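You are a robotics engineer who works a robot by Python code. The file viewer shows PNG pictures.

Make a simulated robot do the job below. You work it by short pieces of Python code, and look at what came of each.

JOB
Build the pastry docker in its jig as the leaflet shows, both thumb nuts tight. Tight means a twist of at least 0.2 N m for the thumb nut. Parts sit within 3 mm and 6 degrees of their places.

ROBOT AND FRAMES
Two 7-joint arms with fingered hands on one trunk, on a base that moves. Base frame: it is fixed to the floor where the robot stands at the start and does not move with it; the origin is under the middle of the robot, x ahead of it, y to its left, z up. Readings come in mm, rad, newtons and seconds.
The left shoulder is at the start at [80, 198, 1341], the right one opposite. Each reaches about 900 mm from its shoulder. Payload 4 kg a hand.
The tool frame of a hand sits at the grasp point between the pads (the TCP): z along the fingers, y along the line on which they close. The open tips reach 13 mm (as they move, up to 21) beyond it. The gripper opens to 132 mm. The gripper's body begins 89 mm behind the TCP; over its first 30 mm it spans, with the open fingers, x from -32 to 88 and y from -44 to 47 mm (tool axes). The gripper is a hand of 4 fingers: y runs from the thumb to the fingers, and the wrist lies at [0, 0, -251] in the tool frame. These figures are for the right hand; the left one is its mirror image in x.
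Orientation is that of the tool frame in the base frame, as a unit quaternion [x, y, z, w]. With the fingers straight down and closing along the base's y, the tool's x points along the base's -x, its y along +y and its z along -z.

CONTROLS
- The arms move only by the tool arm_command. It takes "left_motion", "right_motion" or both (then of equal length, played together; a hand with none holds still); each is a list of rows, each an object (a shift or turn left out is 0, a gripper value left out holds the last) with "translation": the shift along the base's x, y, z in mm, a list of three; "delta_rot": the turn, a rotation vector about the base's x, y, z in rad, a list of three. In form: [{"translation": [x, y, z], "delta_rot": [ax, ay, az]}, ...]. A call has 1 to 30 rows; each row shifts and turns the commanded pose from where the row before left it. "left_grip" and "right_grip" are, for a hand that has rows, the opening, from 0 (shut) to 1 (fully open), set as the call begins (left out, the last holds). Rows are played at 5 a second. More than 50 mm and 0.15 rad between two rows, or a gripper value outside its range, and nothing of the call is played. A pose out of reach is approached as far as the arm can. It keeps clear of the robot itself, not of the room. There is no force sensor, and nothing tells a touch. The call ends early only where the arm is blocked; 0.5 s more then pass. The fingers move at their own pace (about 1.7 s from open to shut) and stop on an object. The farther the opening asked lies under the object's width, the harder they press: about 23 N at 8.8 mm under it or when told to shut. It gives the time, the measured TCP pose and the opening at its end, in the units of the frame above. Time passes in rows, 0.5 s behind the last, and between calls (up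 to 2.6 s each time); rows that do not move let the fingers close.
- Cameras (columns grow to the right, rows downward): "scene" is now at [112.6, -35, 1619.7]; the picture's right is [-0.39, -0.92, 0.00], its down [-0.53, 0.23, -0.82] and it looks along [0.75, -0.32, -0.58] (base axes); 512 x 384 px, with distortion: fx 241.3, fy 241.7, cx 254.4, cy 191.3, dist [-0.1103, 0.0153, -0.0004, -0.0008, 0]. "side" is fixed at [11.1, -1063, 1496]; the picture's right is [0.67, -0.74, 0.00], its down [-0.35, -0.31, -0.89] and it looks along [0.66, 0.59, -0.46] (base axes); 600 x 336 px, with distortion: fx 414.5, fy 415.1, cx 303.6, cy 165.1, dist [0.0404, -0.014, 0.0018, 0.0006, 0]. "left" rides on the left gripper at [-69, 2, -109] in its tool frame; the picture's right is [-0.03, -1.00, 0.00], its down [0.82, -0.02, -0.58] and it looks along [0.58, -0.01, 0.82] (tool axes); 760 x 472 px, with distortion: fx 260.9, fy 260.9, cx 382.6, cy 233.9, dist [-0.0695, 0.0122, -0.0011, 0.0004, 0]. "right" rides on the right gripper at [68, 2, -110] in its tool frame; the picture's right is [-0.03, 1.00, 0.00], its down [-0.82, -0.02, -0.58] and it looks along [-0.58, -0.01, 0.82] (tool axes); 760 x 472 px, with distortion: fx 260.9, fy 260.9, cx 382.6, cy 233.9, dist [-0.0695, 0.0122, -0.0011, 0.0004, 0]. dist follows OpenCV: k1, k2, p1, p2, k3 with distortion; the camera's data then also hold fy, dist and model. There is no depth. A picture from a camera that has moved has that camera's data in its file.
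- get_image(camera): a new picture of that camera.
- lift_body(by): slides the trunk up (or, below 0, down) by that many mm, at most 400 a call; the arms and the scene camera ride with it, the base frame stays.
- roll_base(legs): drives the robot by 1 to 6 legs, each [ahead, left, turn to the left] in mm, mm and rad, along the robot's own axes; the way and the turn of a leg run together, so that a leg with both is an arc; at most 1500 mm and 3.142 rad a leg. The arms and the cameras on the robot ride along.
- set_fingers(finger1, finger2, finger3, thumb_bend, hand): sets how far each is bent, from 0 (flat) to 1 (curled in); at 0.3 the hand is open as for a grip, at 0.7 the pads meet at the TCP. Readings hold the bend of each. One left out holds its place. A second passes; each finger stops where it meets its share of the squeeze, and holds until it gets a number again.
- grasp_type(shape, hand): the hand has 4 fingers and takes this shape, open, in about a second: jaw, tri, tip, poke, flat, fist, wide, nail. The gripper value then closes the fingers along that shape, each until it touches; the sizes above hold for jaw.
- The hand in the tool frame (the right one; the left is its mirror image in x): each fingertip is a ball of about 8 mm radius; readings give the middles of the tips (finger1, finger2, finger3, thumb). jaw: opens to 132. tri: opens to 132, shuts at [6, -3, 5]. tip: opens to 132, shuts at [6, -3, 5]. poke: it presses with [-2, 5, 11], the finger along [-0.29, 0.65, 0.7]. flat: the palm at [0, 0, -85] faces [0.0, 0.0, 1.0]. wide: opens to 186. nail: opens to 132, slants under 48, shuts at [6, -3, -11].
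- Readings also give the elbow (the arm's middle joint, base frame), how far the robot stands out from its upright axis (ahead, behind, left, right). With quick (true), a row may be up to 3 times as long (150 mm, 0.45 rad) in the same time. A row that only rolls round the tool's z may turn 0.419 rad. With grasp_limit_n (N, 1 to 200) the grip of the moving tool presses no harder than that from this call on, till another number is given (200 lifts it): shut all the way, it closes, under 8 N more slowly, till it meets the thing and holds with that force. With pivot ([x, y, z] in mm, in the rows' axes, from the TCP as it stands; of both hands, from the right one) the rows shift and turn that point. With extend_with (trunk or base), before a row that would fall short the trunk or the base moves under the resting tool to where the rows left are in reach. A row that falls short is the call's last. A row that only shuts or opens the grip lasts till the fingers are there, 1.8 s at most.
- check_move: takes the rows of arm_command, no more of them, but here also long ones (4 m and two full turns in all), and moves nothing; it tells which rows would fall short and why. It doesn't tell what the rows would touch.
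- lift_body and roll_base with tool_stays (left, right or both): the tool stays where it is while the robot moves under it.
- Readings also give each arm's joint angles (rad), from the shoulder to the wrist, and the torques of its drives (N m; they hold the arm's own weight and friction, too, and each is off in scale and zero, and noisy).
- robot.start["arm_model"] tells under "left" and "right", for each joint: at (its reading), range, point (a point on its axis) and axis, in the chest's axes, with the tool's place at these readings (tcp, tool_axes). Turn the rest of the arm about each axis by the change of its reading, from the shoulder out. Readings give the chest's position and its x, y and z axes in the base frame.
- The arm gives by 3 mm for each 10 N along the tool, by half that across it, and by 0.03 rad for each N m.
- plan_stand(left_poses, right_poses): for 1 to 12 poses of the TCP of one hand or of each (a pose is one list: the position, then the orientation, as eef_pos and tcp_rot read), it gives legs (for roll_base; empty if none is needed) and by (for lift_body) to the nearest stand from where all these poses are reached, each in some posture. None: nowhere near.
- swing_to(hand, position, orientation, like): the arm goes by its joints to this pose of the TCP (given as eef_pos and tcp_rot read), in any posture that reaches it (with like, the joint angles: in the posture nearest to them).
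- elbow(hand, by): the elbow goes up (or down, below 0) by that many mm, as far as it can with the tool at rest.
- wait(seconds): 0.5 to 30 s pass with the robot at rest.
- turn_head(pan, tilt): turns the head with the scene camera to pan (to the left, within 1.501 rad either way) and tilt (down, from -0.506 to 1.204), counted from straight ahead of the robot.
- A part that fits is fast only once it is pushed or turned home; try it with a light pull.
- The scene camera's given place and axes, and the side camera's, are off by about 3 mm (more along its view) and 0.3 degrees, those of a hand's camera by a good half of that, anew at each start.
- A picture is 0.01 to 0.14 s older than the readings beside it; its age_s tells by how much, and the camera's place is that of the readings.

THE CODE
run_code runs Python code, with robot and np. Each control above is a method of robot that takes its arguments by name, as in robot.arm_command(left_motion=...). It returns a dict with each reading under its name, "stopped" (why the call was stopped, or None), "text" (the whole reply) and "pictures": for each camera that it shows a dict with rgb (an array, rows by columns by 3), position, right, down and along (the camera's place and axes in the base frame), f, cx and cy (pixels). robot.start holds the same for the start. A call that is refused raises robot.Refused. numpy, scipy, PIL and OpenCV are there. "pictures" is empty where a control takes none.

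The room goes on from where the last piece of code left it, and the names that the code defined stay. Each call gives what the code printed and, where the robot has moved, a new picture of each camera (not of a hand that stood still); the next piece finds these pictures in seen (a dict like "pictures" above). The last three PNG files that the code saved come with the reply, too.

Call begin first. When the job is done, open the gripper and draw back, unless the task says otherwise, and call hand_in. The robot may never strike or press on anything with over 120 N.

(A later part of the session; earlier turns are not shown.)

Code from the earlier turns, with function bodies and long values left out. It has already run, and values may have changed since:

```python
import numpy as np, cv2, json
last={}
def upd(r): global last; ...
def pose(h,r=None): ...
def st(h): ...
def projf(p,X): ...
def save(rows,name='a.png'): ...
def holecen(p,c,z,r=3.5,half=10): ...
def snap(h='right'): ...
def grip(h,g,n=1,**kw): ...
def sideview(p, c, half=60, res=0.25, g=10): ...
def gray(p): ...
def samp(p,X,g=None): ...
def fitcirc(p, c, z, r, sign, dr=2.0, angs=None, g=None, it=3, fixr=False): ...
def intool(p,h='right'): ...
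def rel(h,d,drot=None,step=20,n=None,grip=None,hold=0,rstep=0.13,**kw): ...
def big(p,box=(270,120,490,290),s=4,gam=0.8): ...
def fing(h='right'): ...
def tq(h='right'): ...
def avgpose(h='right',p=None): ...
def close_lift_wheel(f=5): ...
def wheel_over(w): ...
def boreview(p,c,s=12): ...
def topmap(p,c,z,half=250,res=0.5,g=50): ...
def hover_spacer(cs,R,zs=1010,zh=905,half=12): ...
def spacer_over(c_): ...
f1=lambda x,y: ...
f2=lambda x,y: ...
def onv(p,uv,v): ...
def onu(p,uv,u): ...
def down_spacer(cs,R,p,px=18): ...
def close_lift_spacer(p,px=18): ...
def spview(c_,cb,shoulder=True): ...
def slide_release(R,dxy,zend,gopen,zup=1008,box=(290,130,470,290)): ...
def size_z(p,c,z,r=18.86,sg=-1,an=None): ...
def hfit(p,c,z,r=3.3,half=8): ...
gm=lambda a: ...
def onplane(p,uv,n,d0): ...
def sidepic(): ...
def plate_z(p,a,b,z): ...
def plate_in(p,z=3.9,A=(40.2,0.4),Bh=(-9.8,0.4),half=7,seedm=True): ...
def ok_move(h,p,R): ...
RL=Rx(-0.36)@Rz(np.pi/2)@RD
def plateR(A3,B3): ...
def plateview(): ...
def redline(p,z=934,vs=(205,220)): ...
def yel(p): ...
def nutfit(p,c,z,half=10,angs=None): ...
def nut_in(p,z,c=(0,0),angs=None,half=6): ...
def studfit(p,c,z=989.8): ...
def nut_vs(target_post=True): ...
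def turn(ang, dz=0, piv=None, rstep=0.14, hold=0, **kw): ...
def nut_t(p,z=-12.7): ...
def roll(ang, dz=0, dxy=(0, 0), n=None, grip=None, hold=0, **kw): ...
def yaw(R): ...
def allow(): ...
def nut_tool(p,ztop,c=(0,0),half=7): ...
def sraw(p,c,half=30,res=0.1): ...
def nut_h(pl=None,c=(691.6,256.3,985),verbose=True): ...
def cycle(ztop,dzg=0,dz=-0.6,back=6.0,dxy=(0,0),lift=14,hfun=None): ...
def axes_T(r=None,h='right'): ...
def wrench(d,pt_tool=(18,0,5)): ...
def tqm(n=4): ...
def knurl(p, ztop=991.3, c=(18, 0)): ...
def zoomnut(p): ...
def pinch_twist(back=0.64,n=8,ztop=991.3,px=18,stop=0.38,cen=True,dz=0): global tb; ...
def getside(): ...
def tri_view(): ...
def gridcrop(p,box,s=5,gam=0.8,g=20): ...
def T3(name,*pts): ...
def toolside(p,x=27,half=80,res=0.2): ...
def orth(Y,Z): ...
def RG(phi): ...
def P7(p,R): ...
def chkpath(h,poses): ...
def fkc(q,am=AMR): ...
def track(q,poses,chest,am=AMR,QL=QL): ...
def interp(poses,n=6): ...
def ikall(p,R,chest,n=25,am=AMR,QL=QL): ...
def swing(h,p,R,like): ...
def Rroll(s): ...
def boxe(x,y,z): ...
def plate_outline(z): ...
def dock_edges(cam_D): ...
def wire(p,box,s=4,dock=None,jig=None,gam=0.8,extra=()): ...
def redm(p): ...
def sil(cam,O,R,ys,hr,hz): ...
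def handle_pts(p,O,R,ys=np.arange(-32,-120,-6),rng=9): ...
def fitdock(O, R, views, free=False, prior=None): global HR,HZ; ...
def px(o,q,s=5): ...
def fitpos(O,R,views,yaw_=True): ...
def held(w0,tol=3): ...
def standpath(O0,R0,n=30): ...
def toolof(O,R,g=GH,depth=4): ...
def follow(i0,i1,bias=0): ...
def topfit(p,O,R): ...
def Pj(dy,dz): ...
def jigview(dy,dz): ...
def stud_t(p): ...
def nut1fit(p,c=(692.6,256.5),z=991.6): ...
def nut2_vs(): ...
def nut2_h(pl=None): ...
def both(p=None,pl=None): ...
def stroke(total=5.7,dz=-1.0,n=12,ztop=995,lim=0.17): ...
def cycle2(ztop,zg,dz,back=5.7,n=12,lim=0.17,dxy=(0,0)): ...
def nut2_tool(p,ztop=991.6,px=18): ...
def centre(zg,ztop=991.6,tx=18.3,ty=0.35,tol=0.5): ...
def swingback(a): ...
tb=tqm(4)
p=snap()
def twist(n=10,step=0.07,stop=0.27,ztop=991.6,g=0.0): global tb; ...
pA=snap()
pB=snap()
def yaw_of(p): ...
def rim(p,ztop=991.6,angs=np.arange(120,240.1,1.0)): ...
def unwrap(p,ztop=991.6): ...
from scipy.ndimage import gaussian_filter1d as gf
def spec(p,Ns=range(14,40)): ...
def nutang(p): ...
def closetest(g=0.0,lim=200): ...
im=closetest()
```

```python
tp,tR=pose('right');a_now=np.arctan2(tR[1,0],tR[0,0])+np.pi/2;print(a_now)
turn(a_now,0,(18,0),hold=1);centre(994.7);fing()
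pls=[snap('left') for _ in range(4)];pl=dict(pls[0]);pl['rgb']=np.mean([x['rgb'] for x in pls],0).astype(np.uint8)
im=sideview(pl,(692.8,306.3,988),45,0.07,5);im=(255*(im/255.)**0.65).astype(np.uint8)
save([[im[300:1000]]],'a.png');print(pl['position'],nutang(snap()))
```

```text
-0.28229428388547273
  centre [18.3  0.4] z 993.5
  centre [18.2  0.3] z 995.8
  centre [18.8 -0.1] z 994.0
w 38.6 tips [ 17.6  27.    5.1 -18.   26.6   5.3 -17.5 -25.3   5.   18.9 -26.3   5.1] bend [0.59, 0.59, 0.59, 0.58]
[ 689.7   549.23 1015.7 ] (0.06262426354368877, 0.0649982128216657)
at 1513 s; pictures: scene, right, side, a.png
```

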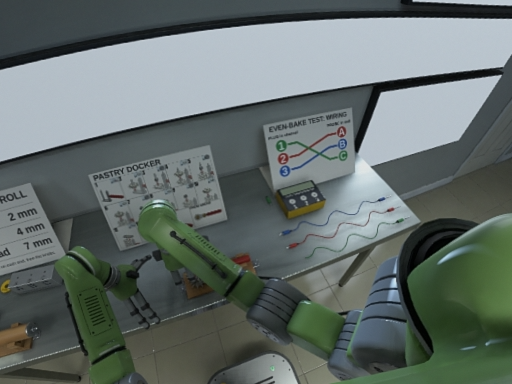

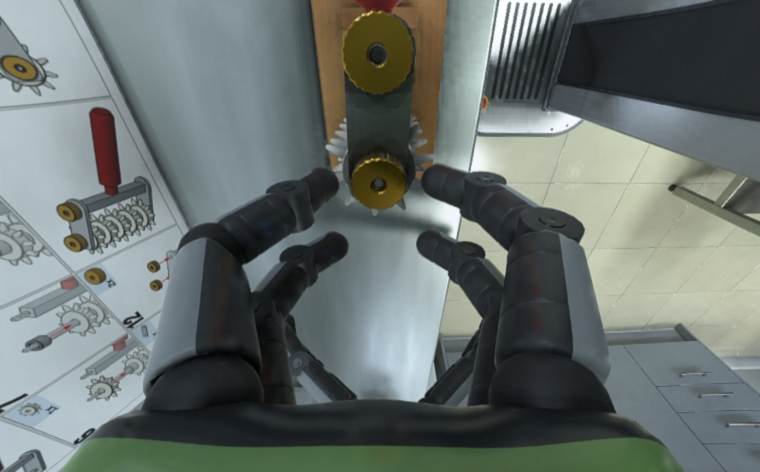

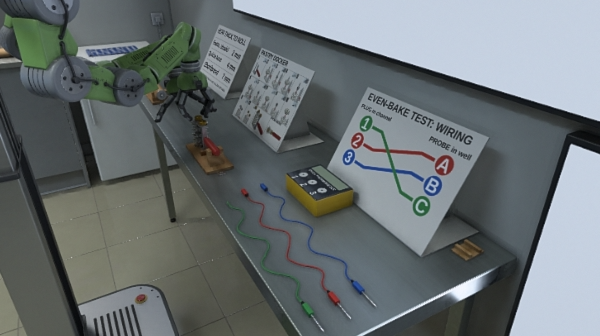

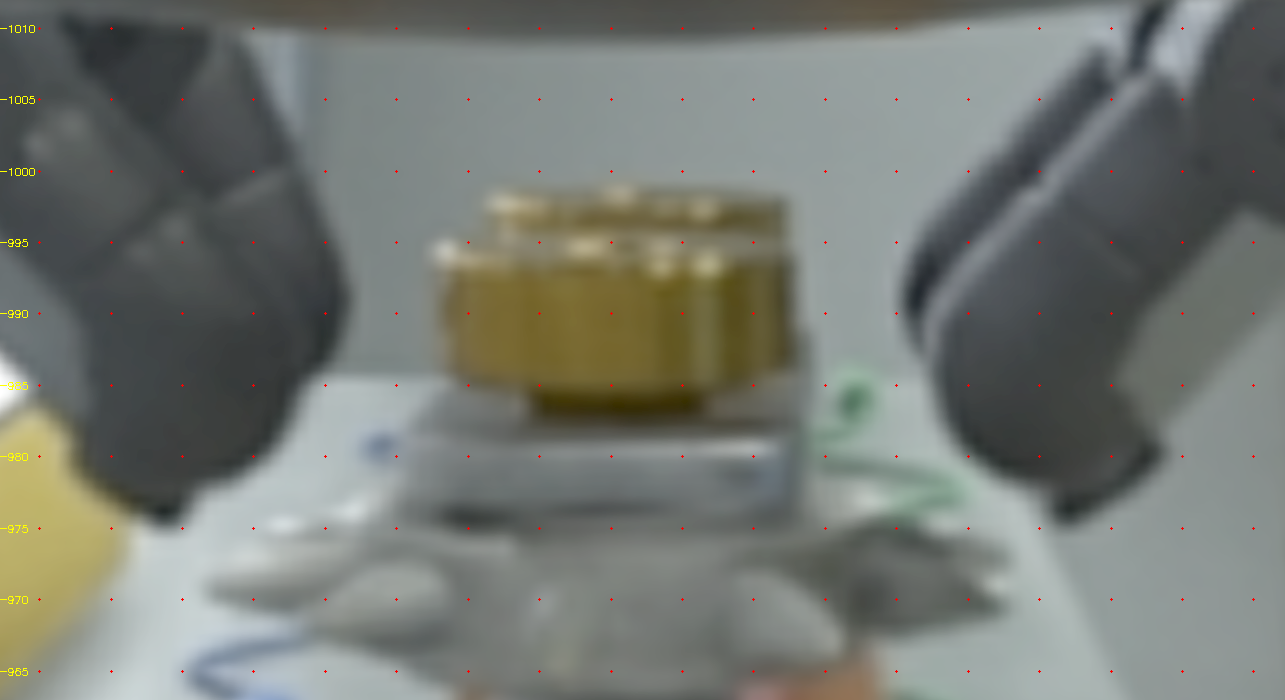

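```python
def sv(c=(692.8,306.3,988),half=45,res=0.07,rows=(300,1000)):
    pls=[snap('left') for _ in range(3)];pl=dict(pls[0]);pl['rgb']=np.mean([x['rgb'] for x in pls],0).astype(np.uint8)
    im=sideview(pl,c,half,res,5);return (255*(im/255.)**0.65).astype(np.uint8)[rows[0]:rows[1]]
rel('right',[0,0,2.2],step=3,hold=2)
p=snap();print(nut2_tool(p)[:4],p['tp'])
save([[sv()]],'a.png')
```

```text
(array([18.85,  0.58]), array([18.83,  0.7 ]), np.float64(12.45), array([693.5 , 325.14, 995.26])) [694.64 325.12 995.6 ]
at 1514 s; pictures: scene, side, a.png
```

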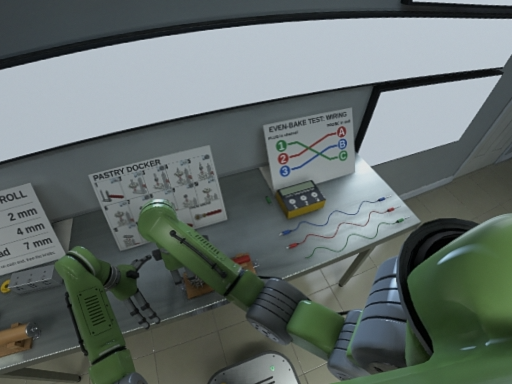

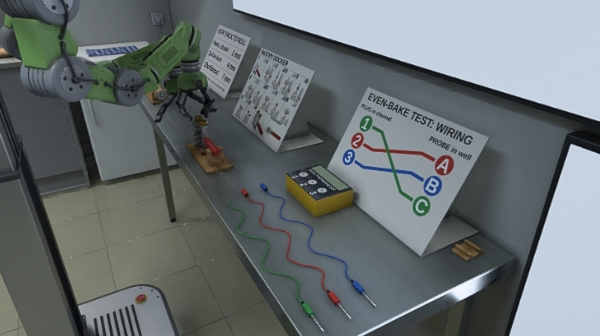

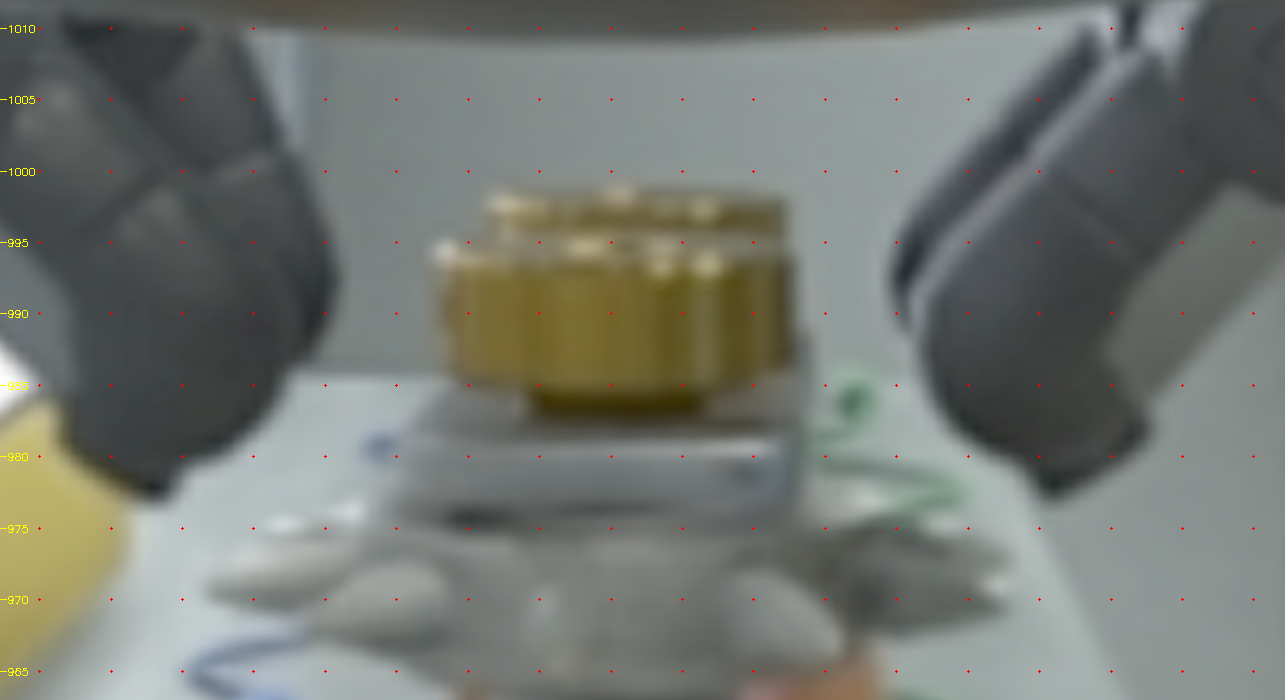

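```python
def handang(R0=None):
    tp,tR=pose('right');a=np.arctan2(tR[1,0],tR[0,0])+np.pi/2;return (a+np.pi/2)%np.pi-np.pi/2
def centrexy(tx=18.3,ty=0.35,tol=0.45,ztop=991.6):
    for it in range(4):
        p=snap();c1,c2,r2,tp,tR,s=nut2_tool(p,ztop);c=(c1+c2)/2;e=c-np.array([tx,ty])
        print('  centre',c.round(1),'z',tp[2].round(1),p['tp'][2].round(1),'r',r2)
        if np.abs(e).max()<tol: break
        if it<3: rel('right',tR@np.r_[e*0.8,0],step=3,hold=1)
rel('right',[0,0,0.8],step=3,hold=1)
turn(-0.3,0,(18,0));turn(0.05,0,(18,0),hold=1);print(handang());centrexy()
save([[sv()]],'a.png')
```

```text
0.2554407659667701
  centre [17.9  0.1] z 997.2 997.6 r 12.33
at 1516 s; pictures: scene, right, side, a.png
```

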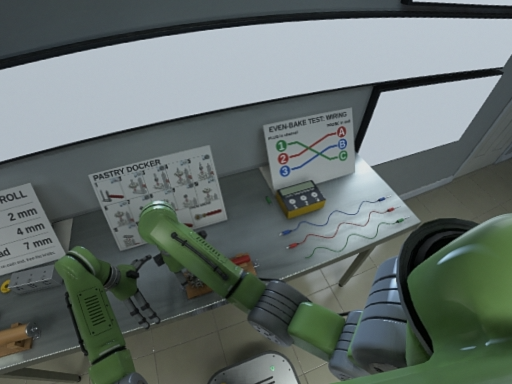

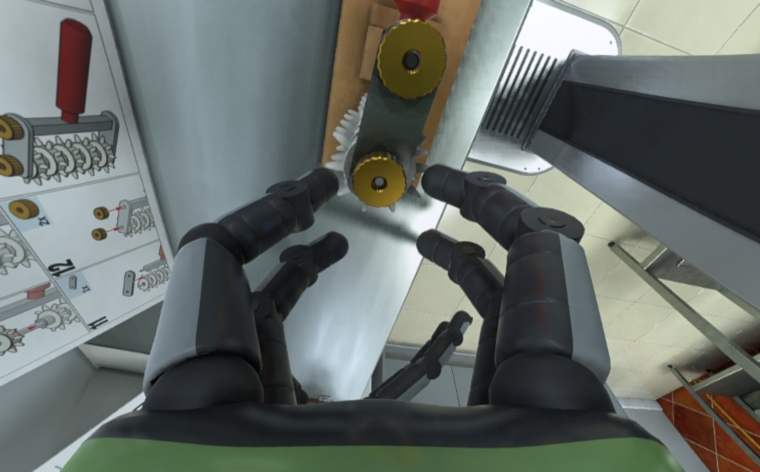

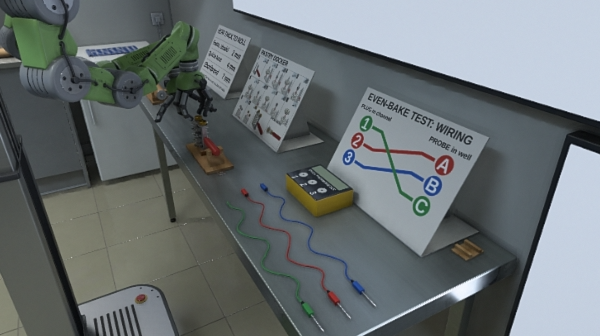

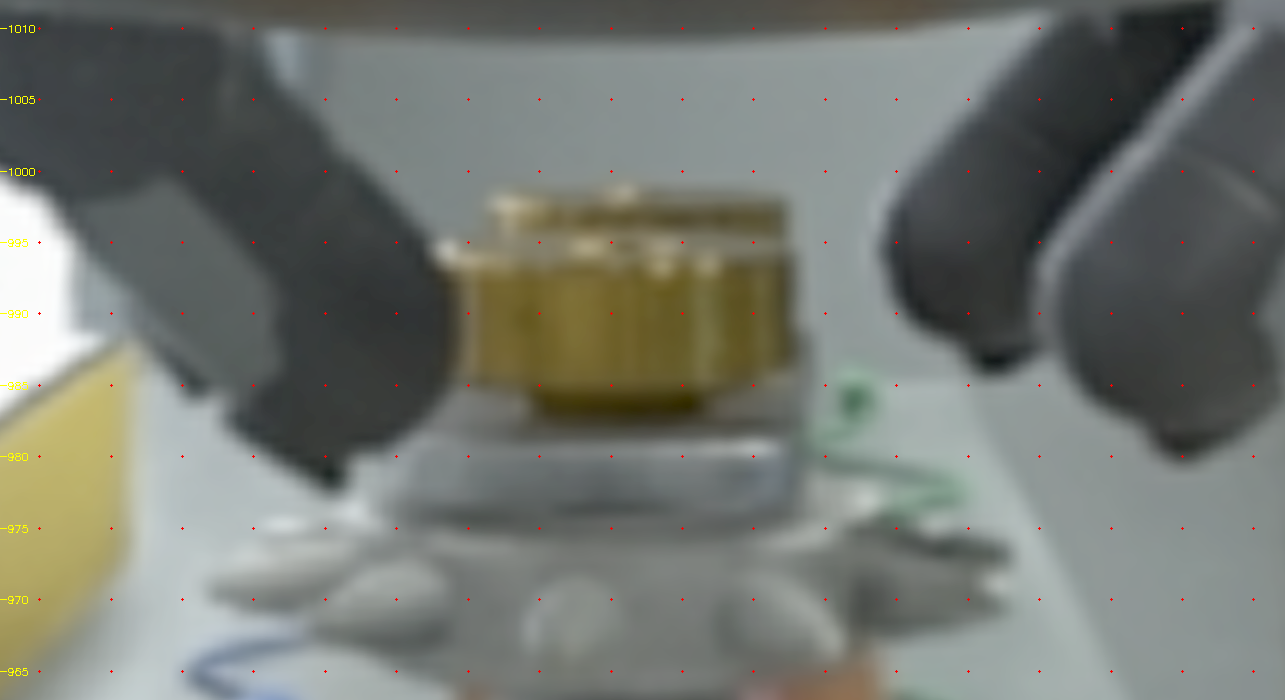

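```python
PER=2*np.pi/24
def wrapk(x): return (x+PER/2)%PER-PER/2
def twist(n=8,step=0.06,stop=0.27,ztop=991.6,g=0.0,close=True):
    global tb,c0_,LOG
    def cen(p):
        q=intool(p);zt=avgpose('right',p)[0][2]-ztop;return rim(p)[2]
    if close:
        tb=tqm(5);p=snap();LOG=[p];print('base',tb,'ang',np.round(nutang(p),3),'hand',round(handang(),3))
        grip('right',g,2,grasp_limit_n=200)
        for k in range(5):
            upd(robot.wait(seconds=1.0));F=np.array(last['right_fingertips']);gap=F[0,1]-F[3,1];print('gap',gap.round(1),end='; ')
            if k>=1 and gap<34.8: break
    p=snap();LOG.append(p)
    if close: c0_=cen(p)
    w0=wrench(tqm(3)-tb);a0=nutang(p)[0];print('closed',c0_.round(1),w0.round(2),'ang',round(a0,3));ims=[zoomnut(p)];done=0;M=[];rot=0
    if np.abs(w0[:3]).max()>4: print('large force at closing');n=0
    for k in range(n):
        turn(step,0,(18,0),hold=0);done+=step
        p=snap();LOG.append(p);dc=cen(p)-c0_;ims.append(zoomnut(p));F=np.array(last['right_fingertips']);gap=F[0,1]-F[3,1]
        if np.linalg.norm(dc)>1.7 or gap<28.5: print('nut wanders',dc,gap);grip('right',0.28,2);break
        d=tqm(3)-tb;w=wrench(d);M.append(w[3]);a=nutang(p)[0];rot+=wrapk(a-a0);a0=a
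        print(k,'hand',round(handang(),2),'nut',round(rot,3),'dt7',d[6].round(3),'F,M',w.round(2),'dc',dc.round(1),'gap',gap.round(1),F[[0,3],2])
        if np.mean(M[-2:])>stop or w[3]>stop+0.02 or np.abs(w[:3]).max()>3.5: break
    while len(ims)%4: ims.append(np.zeros_like(ims[0]))
    save([ims[i:i+4] for i in range(0,len(ims),4)],'a.png');return done
rel('right',[0,0,-0.7],step=3,hold=1);centrexy()
done=twist(n=7);im=sv()
grip('right',0.28,2);print('open',wrench(tqm(4)-tb).round(2),nutang(snap()))
save([[im]],'b.png')
```

```text
centre [18.3  0.8] z 996.6 996.1 r 12.29
  centre [18.2  0.6] z 996.5 996.0 r 12.33
base [ 0.23 10.92 13.01  5.1  -0.14 -0.05  0.08] ang [0.07 0.06] hand 0.255
gap 35.3; gap 32.9; closed [18.2  1.2] [ 0.17 -0.7   1.44 -0.1 ] ang 0.002
0 hand 0.19 nut -0.008 dt7 -0.02 F,M [ 0.11 -0.    1.22 -0.02] dc [-0.7 -0.2] gap 32.9 [3.8 2.8]
1 hand 0.14 nut -0.009 dt7 0.003 F,M [-0.22  0.28  0.34  0.  ] dc [-1.  -0.2] gap 32.9 [3.8 2.8]
2 hand 0.08 nut 0.009 dt7 0.063 F,M [ 0.02 -0.19  1.08  0.06] dc [-0.4 -0.4] gap 31.9 [4.1 2.8]
3 hand 0.02 nut 0.037 dt7 0.05 F,M [ 0.48 -0.19  0.59  0.06] dc [-0.4 -0.5] gap 31.9 [4.1 2.8]
4 hand -0.05 nut 0.086 dt7 0.097 F,M [-1.44  0.16  1.38  0.07] dc [-0.7 -0.6] gap 32.2 [4.1 4.6]
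5 hand -0.1 nut 0.125 dt7 0.087 F,M [-0.45  0.19  1.44  0.08] dc [-0.3 -0.6] gap 32.2 [4.1 4.6]
6 hand -0.16 nut 0.184 dt7 0.067 F,M [-0.86  1.07  1.37  0.05] dc [-0.7 -0.9] gap 33.1 [4.1 4.3]
open [ 0.12  0.03  0.11 -0.02] (0.1848752668936452, 0.07021210337648547)
at 1538 s; pictures: scene, right, side, a.png, b.png
```

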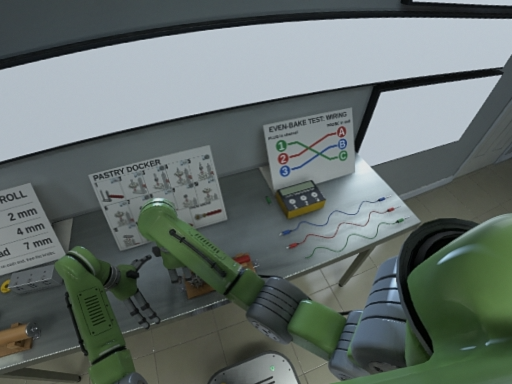

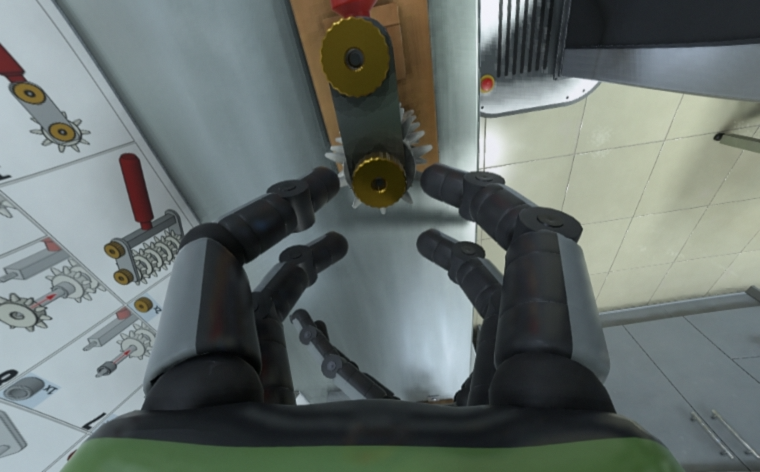

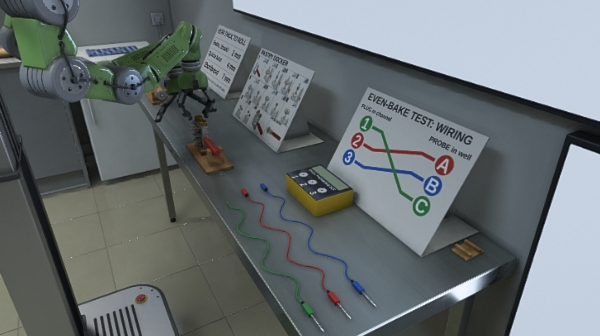

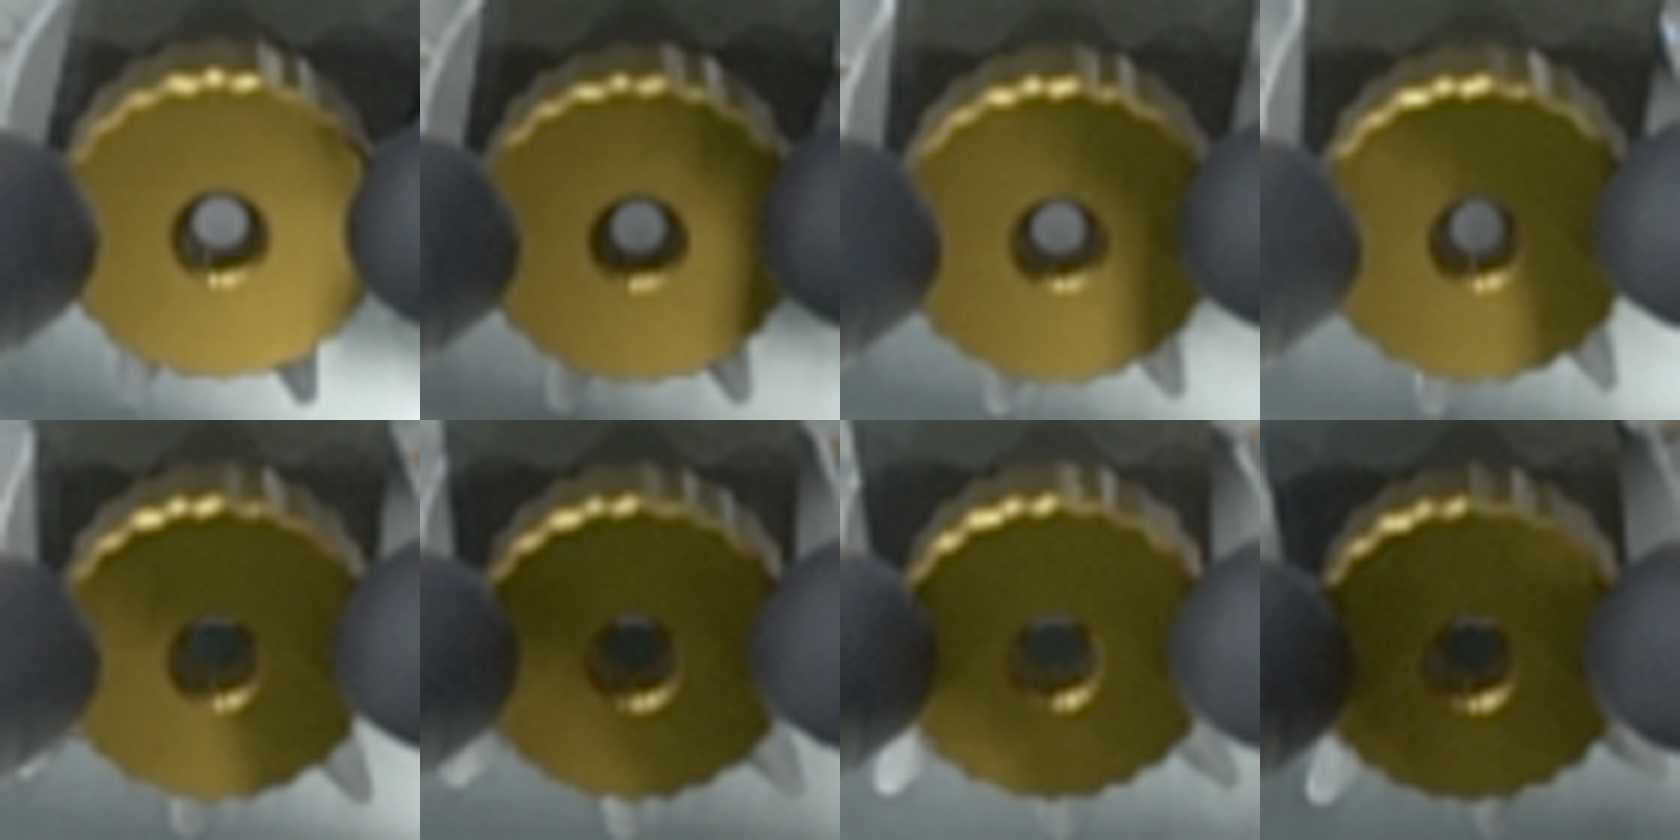

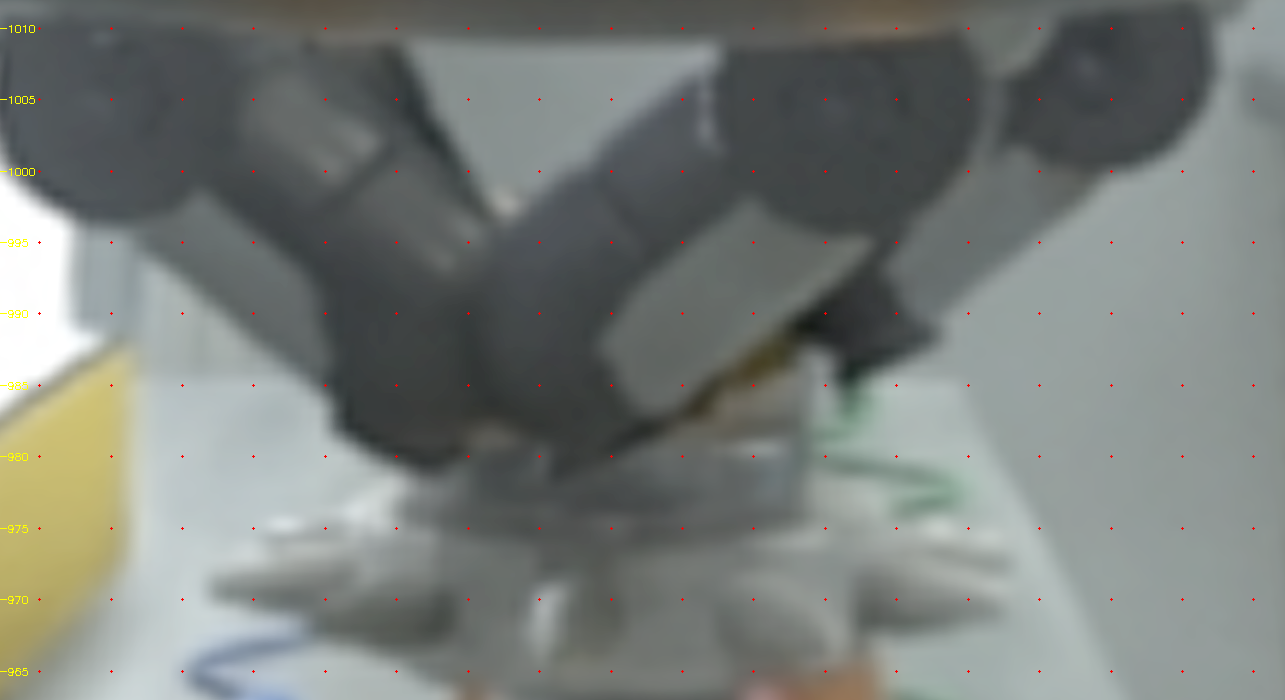

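```python
def toang(a):
    d=handang()-a   # clockwise amount
    turn(d-0.05,0,(18,0));turn(0.05,0,(18,0),hold=1)
def setz(zg=996.3,tol=0.5):
    for it in range(3):
        p=snap();z=0.5*avgpose('right',p)[0][2]+0.5*p['tp'][2]
        if abs(z-zg)<tol: break
        rel('right',[0,0,(zg-z)*0.7],step=3,hold=1)
    print('  z',round(z,1))
toang(0.45);setz();centrexy();im0=sv()
done=twist(n=10,step=0.08,stop=0.25);im=sv()
grip('right',0.28,2);print('open',wrench(tqm(4)-tb).round(2),nutang(snap()))
save([[im0],[im]],'b.png')
```

```text
z 996.2
  centre [18.5 -0.3] z 995.9 996.5 r 12.31
  centre [18.7  1.1] z 995.3 995.7 r 12.21
  centre [17.7  0.1] z 996.5 996.4 r 12.28
  centre [17.7  0.3] z 996.5 996.4 r 12.25
base [ 0.42 10.53 12.98  5.14 -0.14 -0.07  0.07] ang [0.2  0.06] hand 0.449
gap 32.8; gap 32.8; closed [18.4  0.4] [0.56 0.94 1.58 0.06] ang 0.208
0 hand 0.37 nut 0.051 dt7 0.066 F,M [-0.29  0.86  4.65  0.07] dc [-1.1 -0.2] gap 32.8 [3.6 4.2]
open [ 0.46  0.23 -0.13 -0.  ] (0.00858412988987095, 0.07280244414725005)
at 1554 s; pictures: scene, right, side, a.png, b.png
```

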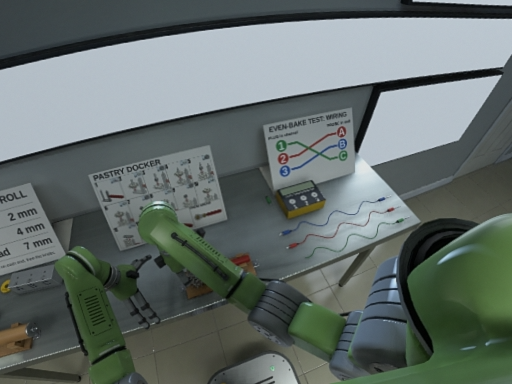

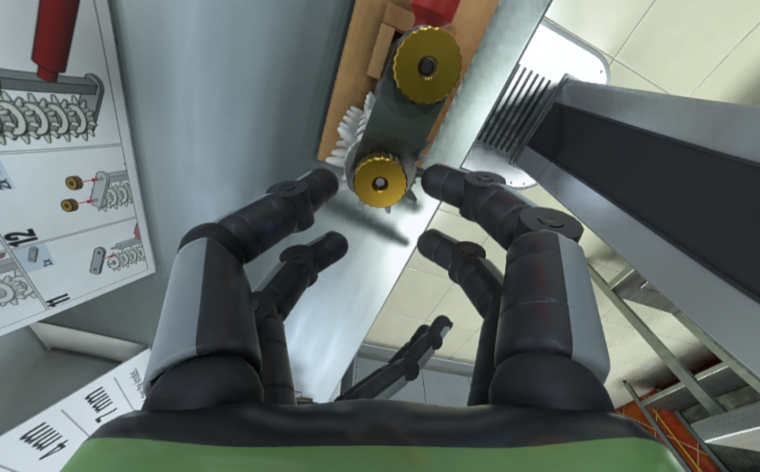

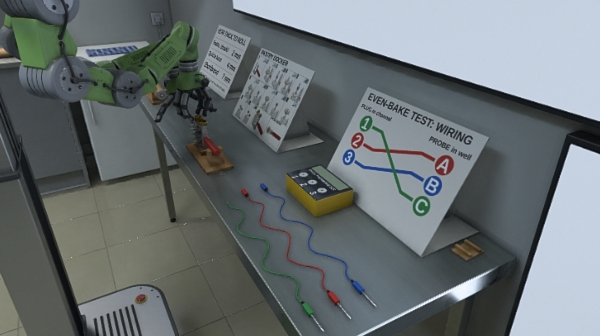

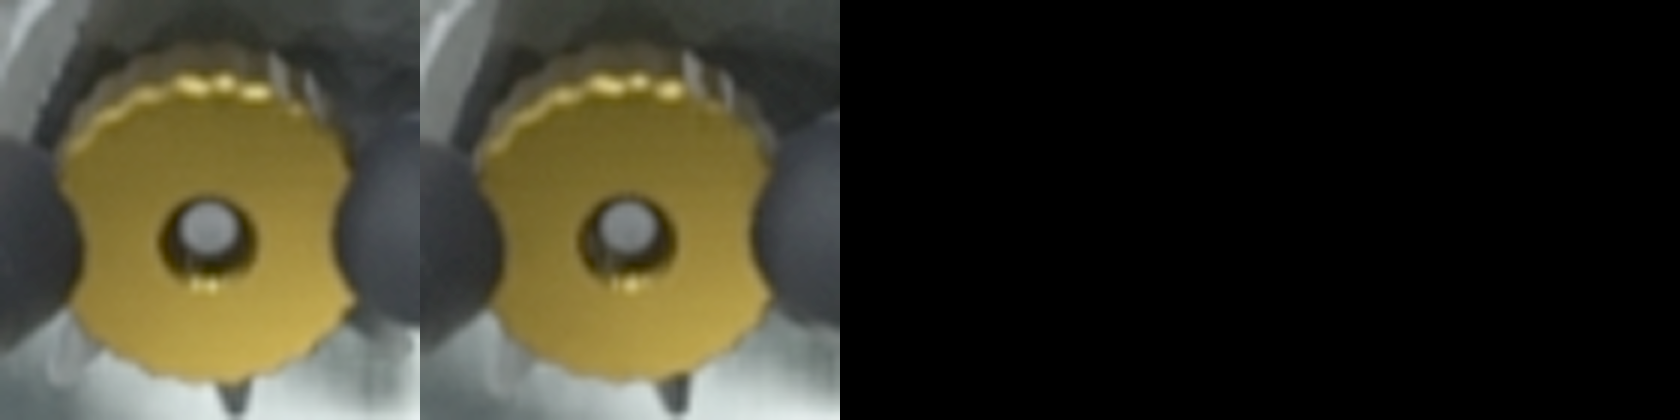

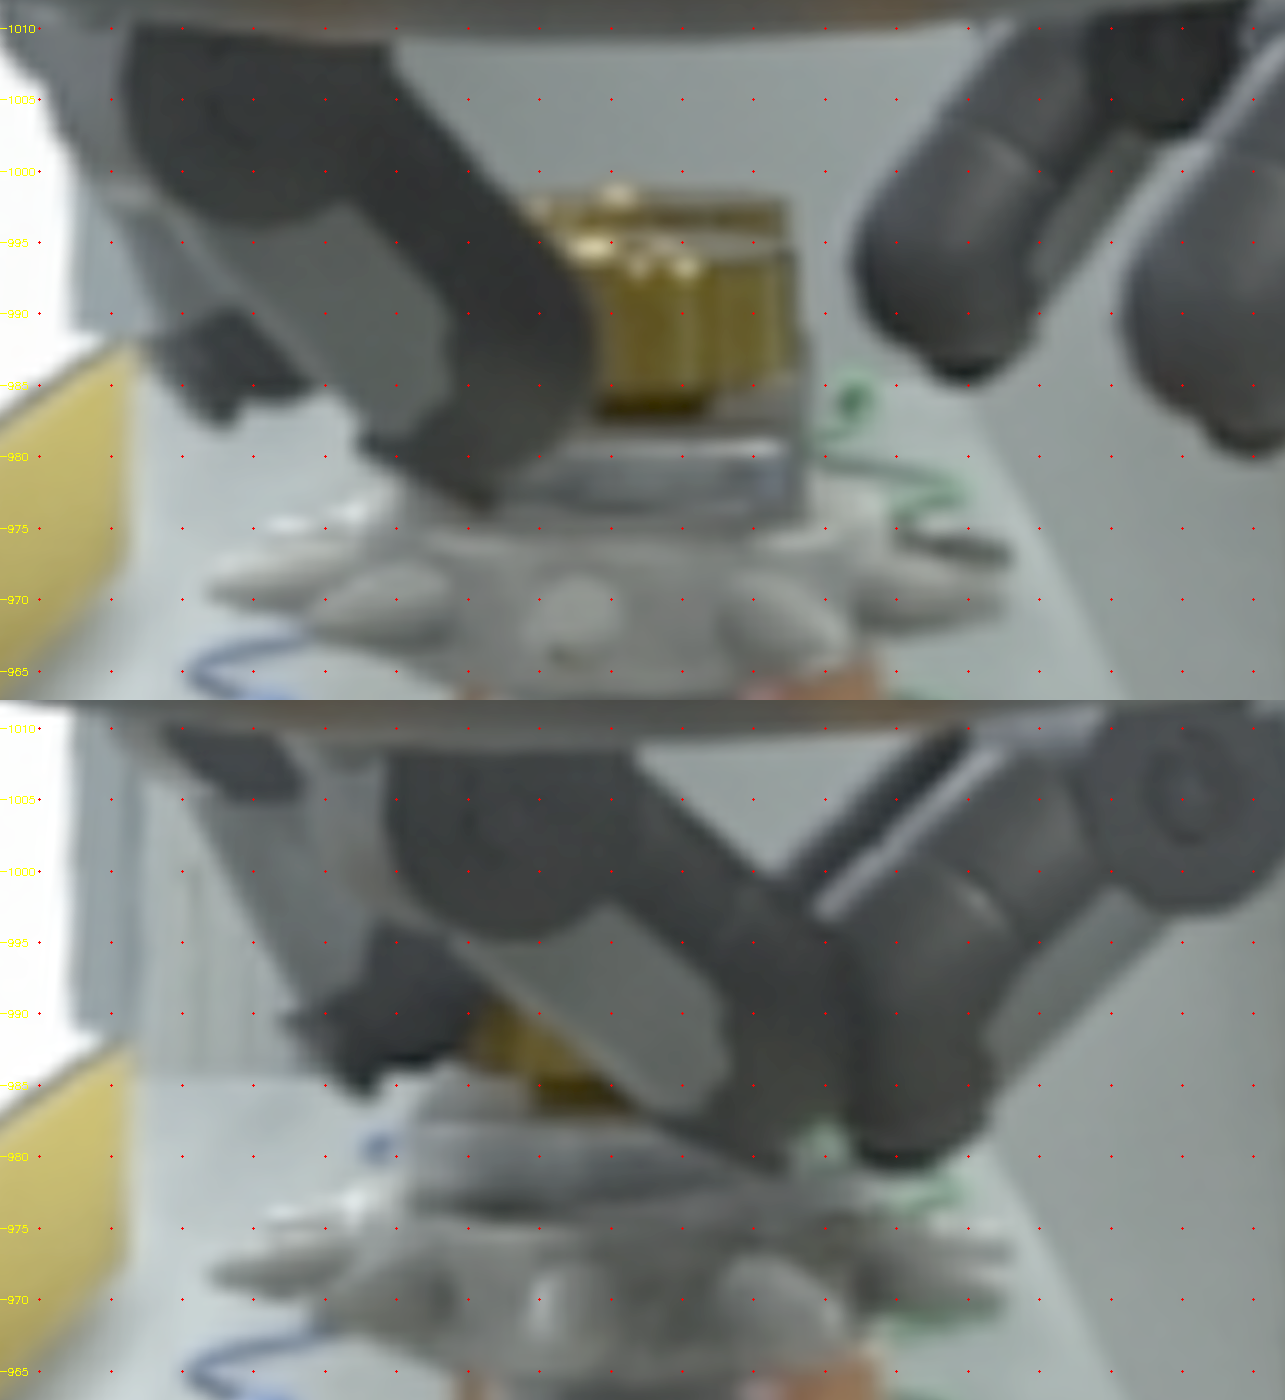

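```python
def twist(n=8,step=0.08,stop=0.25,ztop=991.6,g=0.0,close=True,nm=3):
    global tb,c0_,LOG,ROT
    cen=lambda p: rim(p)[2]
    if close:
        tb=tqm(4);p=snap();LOG=[p];a0=nutang(p)[0];print('base7',tb[6].round(2),'ang',round(a0,3),'hand',round(handang(),3))
        grip('right',g,2,grasp_limit_n=200)
        for k in range(5):
            upd(robot.wait(seconds=1.0));F=np.array(last['right_fingertips']);gap=F[0,1]-F[3,1];print('gap',gap.round(1),end='; ')
            if k>=1 and gap<34.8: break
    else: a0=nutang(snap())[0]
    p=snap();LOG.append(p)
    if close: c0_=cen(p)
    w=wrench(tqm(2)-tb);a=nutang(p)[0];ROT+=wrapk(a-a0);a0=a;print('closed',c0_.round(1),w.round(2),'nut',round(ROT,3));ims=[zoomnut(p)];done=0;M=[]
    if np.abs(w[:2]).max()>4: print('large force at closing');n=0
    for k in range(n):
        dz=-0.5 if w[2]>2.0 else (0.3 if w[2]<-4 else 0)
        s=step if (not M or M[-1]<0.17) else min(step,0.05)
        turn(s,dz,(18,0),hold=0);done+=s
        p=snap();LOG.append(p);dc=cen(p)-c0_;ims.append(zoomnut(p));F=np.array(last['right_fingertips']);gap=F[0,1]-F[3,1]
        if np.linalg.norm(dc)>2.0 or gap<28.5: print('nut wanders',dc,gap);grip('right',0.28,2);break
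        d=tqm(nm)-tb;w=wrench(d);M.append(w[3]);a=nutang(p)[0];ROT+=wrapk(a-a0-s/2)+s/2;a0=a
        print(k,'hand',round(handang(),2),'nut',round(ROT,3),'F,M',w.round(2),'dc',dc.round(1),'gap',gap.round(1),'z',p['tp'][2].round(1))
        if np.mean(M[-2:])>stop or w[3]>stop+0.02 or np.abs(w[:2]).max()>3.5 or abs(w[2])>8 or handang()<-0.5: break
    while len(ims)%4: ims.append(np.zeros_like(ims[0]))
    save([[cv2.resize(x,None,fx=0.6,fy=0.6) for x in ims[i:i+4]] for i in range(0,len(ims),4)],'a.png');return done
ROT=0
def stroke(a=0.45,n=9,step=0.11,stop=0.25,zg=996.2,c=(692.8,306.3,988)):
    toang(a);setz(zg);centrexy(tol=0.6)
    done=twist(n=n,step=step,stop=stop);im=sv(c,res=0.12,rows=(150,600))
    grip('right',0.28,2);print('open',wrench(tqm(4)-tb).round(2),np.round(nutang(snap()),3))
    save([[im,sv(c,res=0.12,rows=(150,600))]],'b.png')
stroke()
```

```text
z 996.4
  centre [18.5  0. ] z 996.3 996.4 r 12.23
base7 0.06 ang 0.014 hand 0.449
gap 32.6; gap 32.6; closed [18.  1.] [-0.45 -0.19  1.57  0.02] nut -0.008
0 hand 0.34 nut 0.031 F,M [-1.3  -1.02  1.16  0.12] dc [-0.3 -0.1] gap 32.6 z 995.9
1 hand 0.23 nut 0.131 F,M [-0.16  0.15  1.5   0.12] dc [-0.3 -0.1] gap 33.2 z 995.6
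2 hand 0.13 nut 0.216 F,M [-1.18 -0.76  1.35  0.13] dc [-0.1 -0.2] gap 33.2 z 994.9
3 hand 0.01 nut 0.357 F,M [-1.09  0.06  1.    0.18] dc [ 0.9 -0.1] gap 32.9 z 994.4
4 hand -0.03 nut 0.396 F,M [-1.39  0.28  1.91  0.16] dc [ 0.5 -0.2] gap 32.9 z 995.2
5 hand -0.15 nut 0.481 F,M [-0.43  1.06  1.58  0.21] dc [-0.2 -0.2] gap 32.8 z 996.2
6 hand -0.19 nut 0.528 F,M [-1.32  0.7   1.78  0.18] dc [-0.1 -0.2] gap 32.8 z 996.2
7 hand -0.24 nut 0.573 F,M [-0.98  0.55  1.5   0.18] dc [ 0.1 -0.2] gap 32.8 z 995.4
8 hand -0.3 nut 0.612 F,M [-1.1   0.77  1.28  0.22] dc [ 0.3 -0.3] gap 32.8 z 995.6
open [0.14 0.   0.53 0.  ] [0.13 0.08]
at 1580 s; pictures: scene, right, side, a.png, b.png
```

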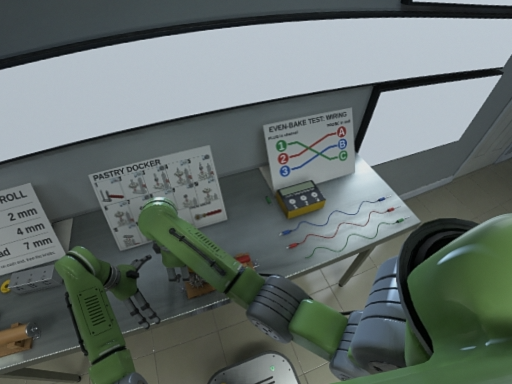

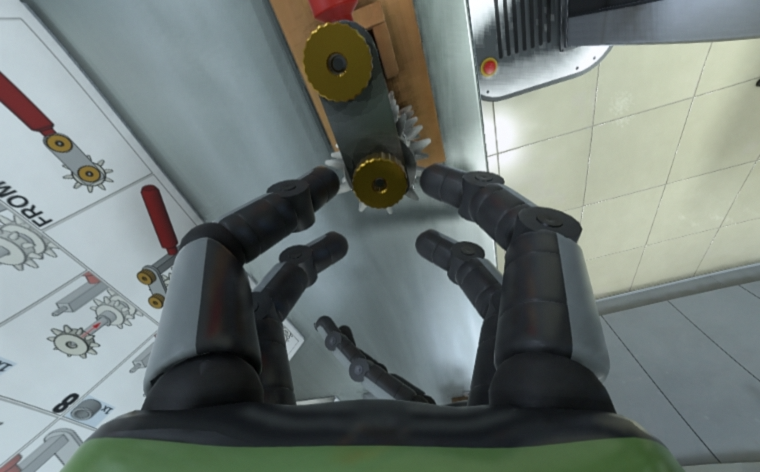

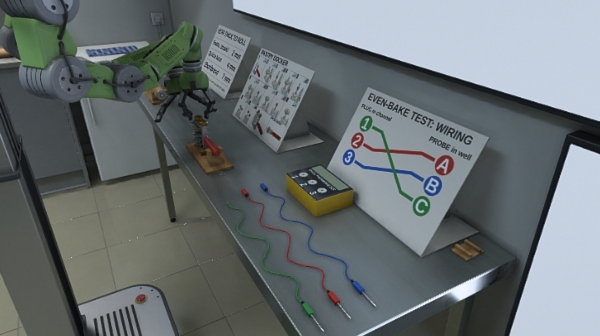

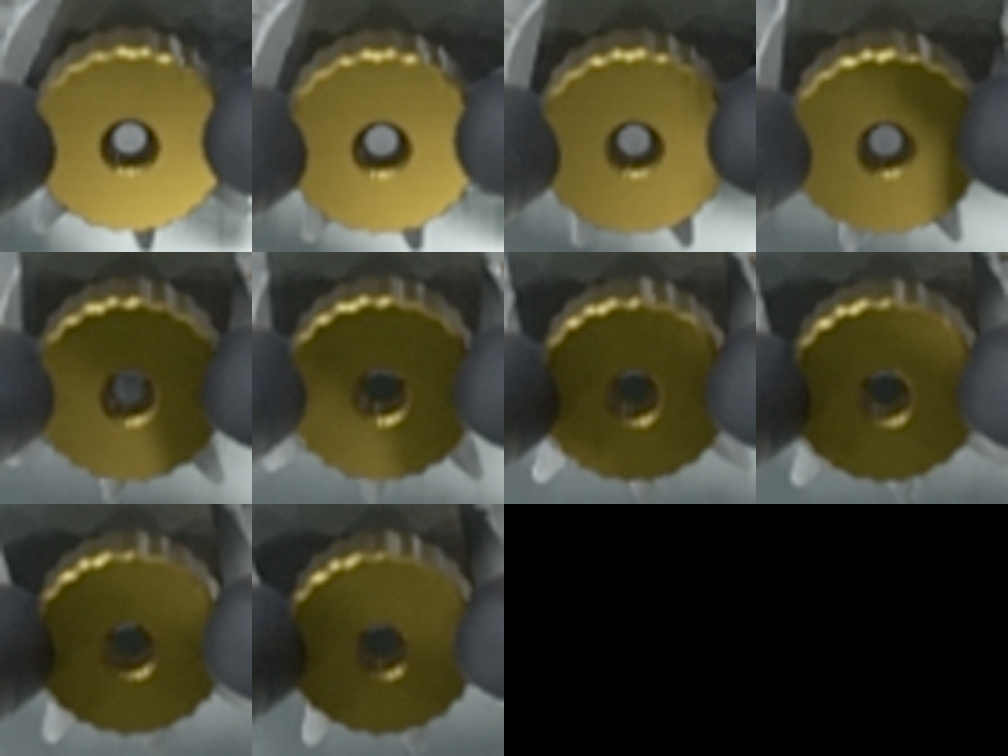

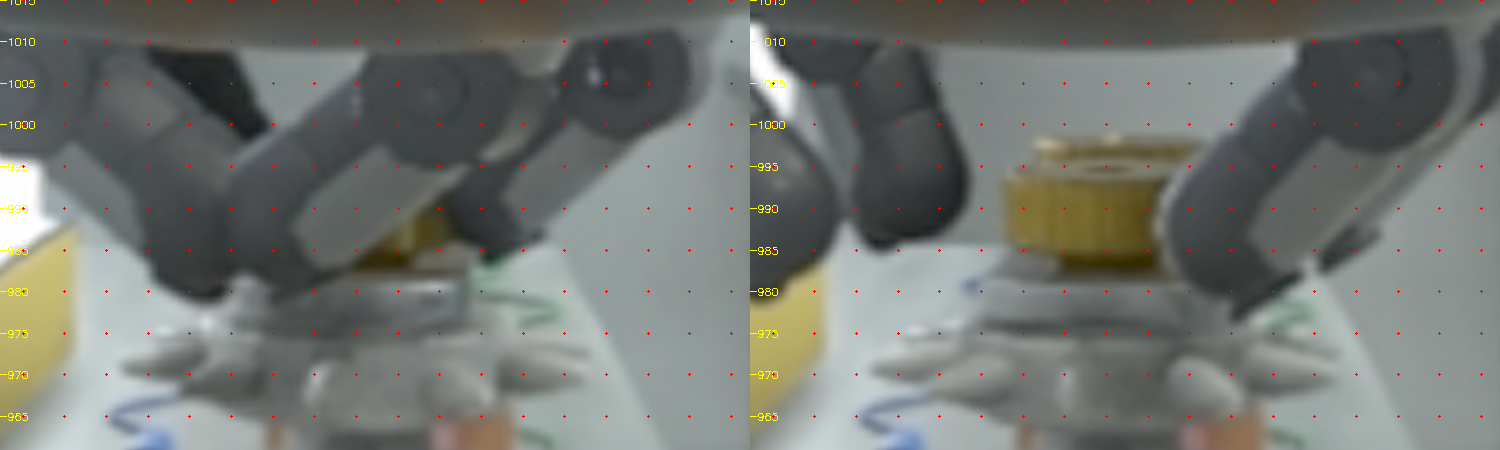

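```python
stroke(a=0.35,n=13,step=0.08,stop=0.27)
```

```text
z 996.6
  centre [18.2  0.1] z 996.4 996.7 r 12.45
base7 0.06 ang 0.129 hand 0.354
gap 34.8; gap 34.8; gap 34.8; gap 34.8; gap 34.8; closed [17.9  0. ] [-0.12  0.39  0.9   0.12] nut 0.638
0 hand 0.28 nut 0.644 F,M [-0.54  1.83  1.37  0.15] dc [-0.9  0.1] gap 34.8 z 995.9
nut wanders [-2.57 -3.1 ] 8.100000000000001
open [-0.12 -0.04  0.45 -0.01] [0.15 0.06]
at 1596 s; pictures: scene, right, side, a.png, b.png
```

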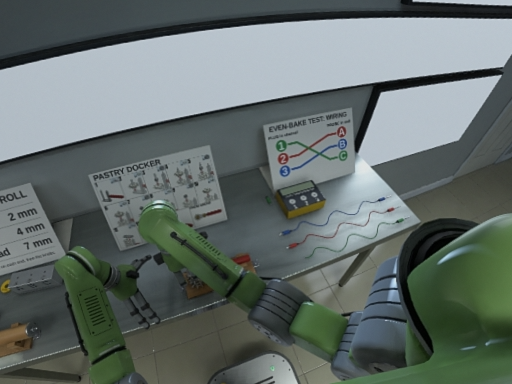

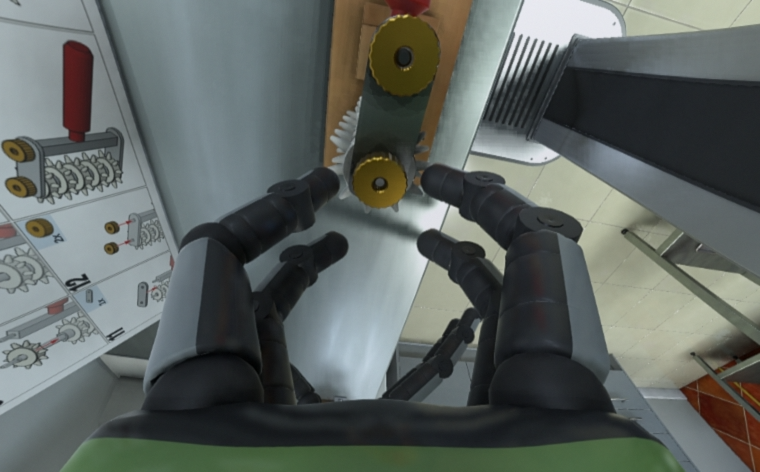

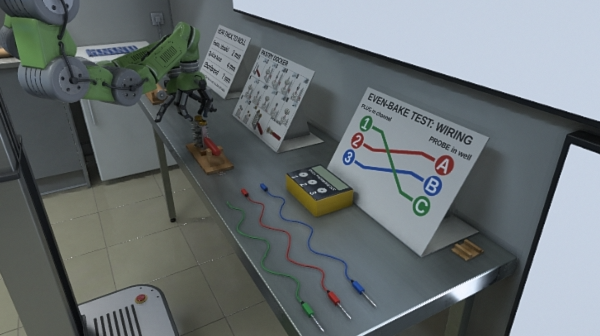

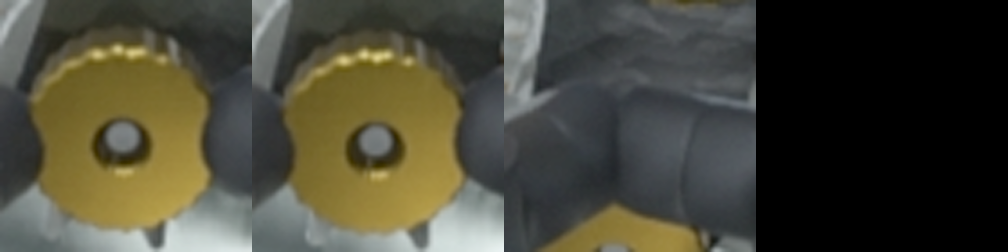

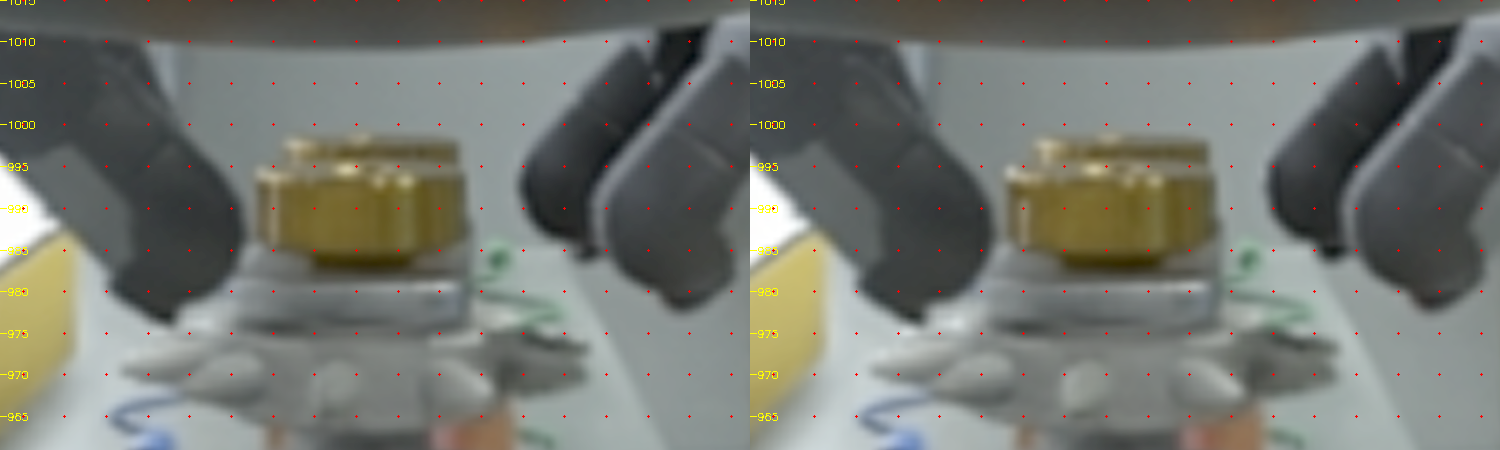

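```python
rel('right',[0,0,45],step=10,hold=1)
p=snap();save([[wire(p,(280,20,480,240),4)]],'a.png')
upd(robot.grasp_type(shape='tri',hand='right'));fing()
ims=[]
for g in [0.4,0.28,0.18,0.1]:
    grip('right',g,2);fing();ims.append(big(snap(),(230,110,530,330),1.6))
grip('right',0.4,2)
save([ims],'b.png')
```

```text
w 122.7 tips [ 18.   73.3   6.  -18.4  73.3   6.4 -17.7 -72.5   5.8  17.9 -72.1   6.3] bend [0.31, 0.3, 0.31, 0.33]
w 51.7 tips [ 18.4  34.1   5.2 -17.7  34.6   4.8 -18.2 -34.2   5.   17.8 -34.    4.6] bend [0.54, 0.54, 0.54, 0.54]
w 35.9 tips [ 18.1  25.8   4.4 -18.1  26.1   4.5 -17.7 -26.    6.1  18.  -25.9   4.7] bend [0.59, 0.59, 0.59, 0.59]
w 23.2 tips [ 18.3  18.9   5.6 -17.7  19.4   5.5 -18.3 -19.1   4.7  17.3 -18.3   5.6] bend [0.63, 0.64, 0.64, 0.63]
w 14.7 tips [ 17.6  15.1   4.8 -18.3  13.8   5.  -17.5 -14.    5.2  17.2 -15.3   5. ] bend [0.66, 0.67, 0.67, 0.65]
at 1605 s; pictures: scene, right, side, a.png, b.png
```

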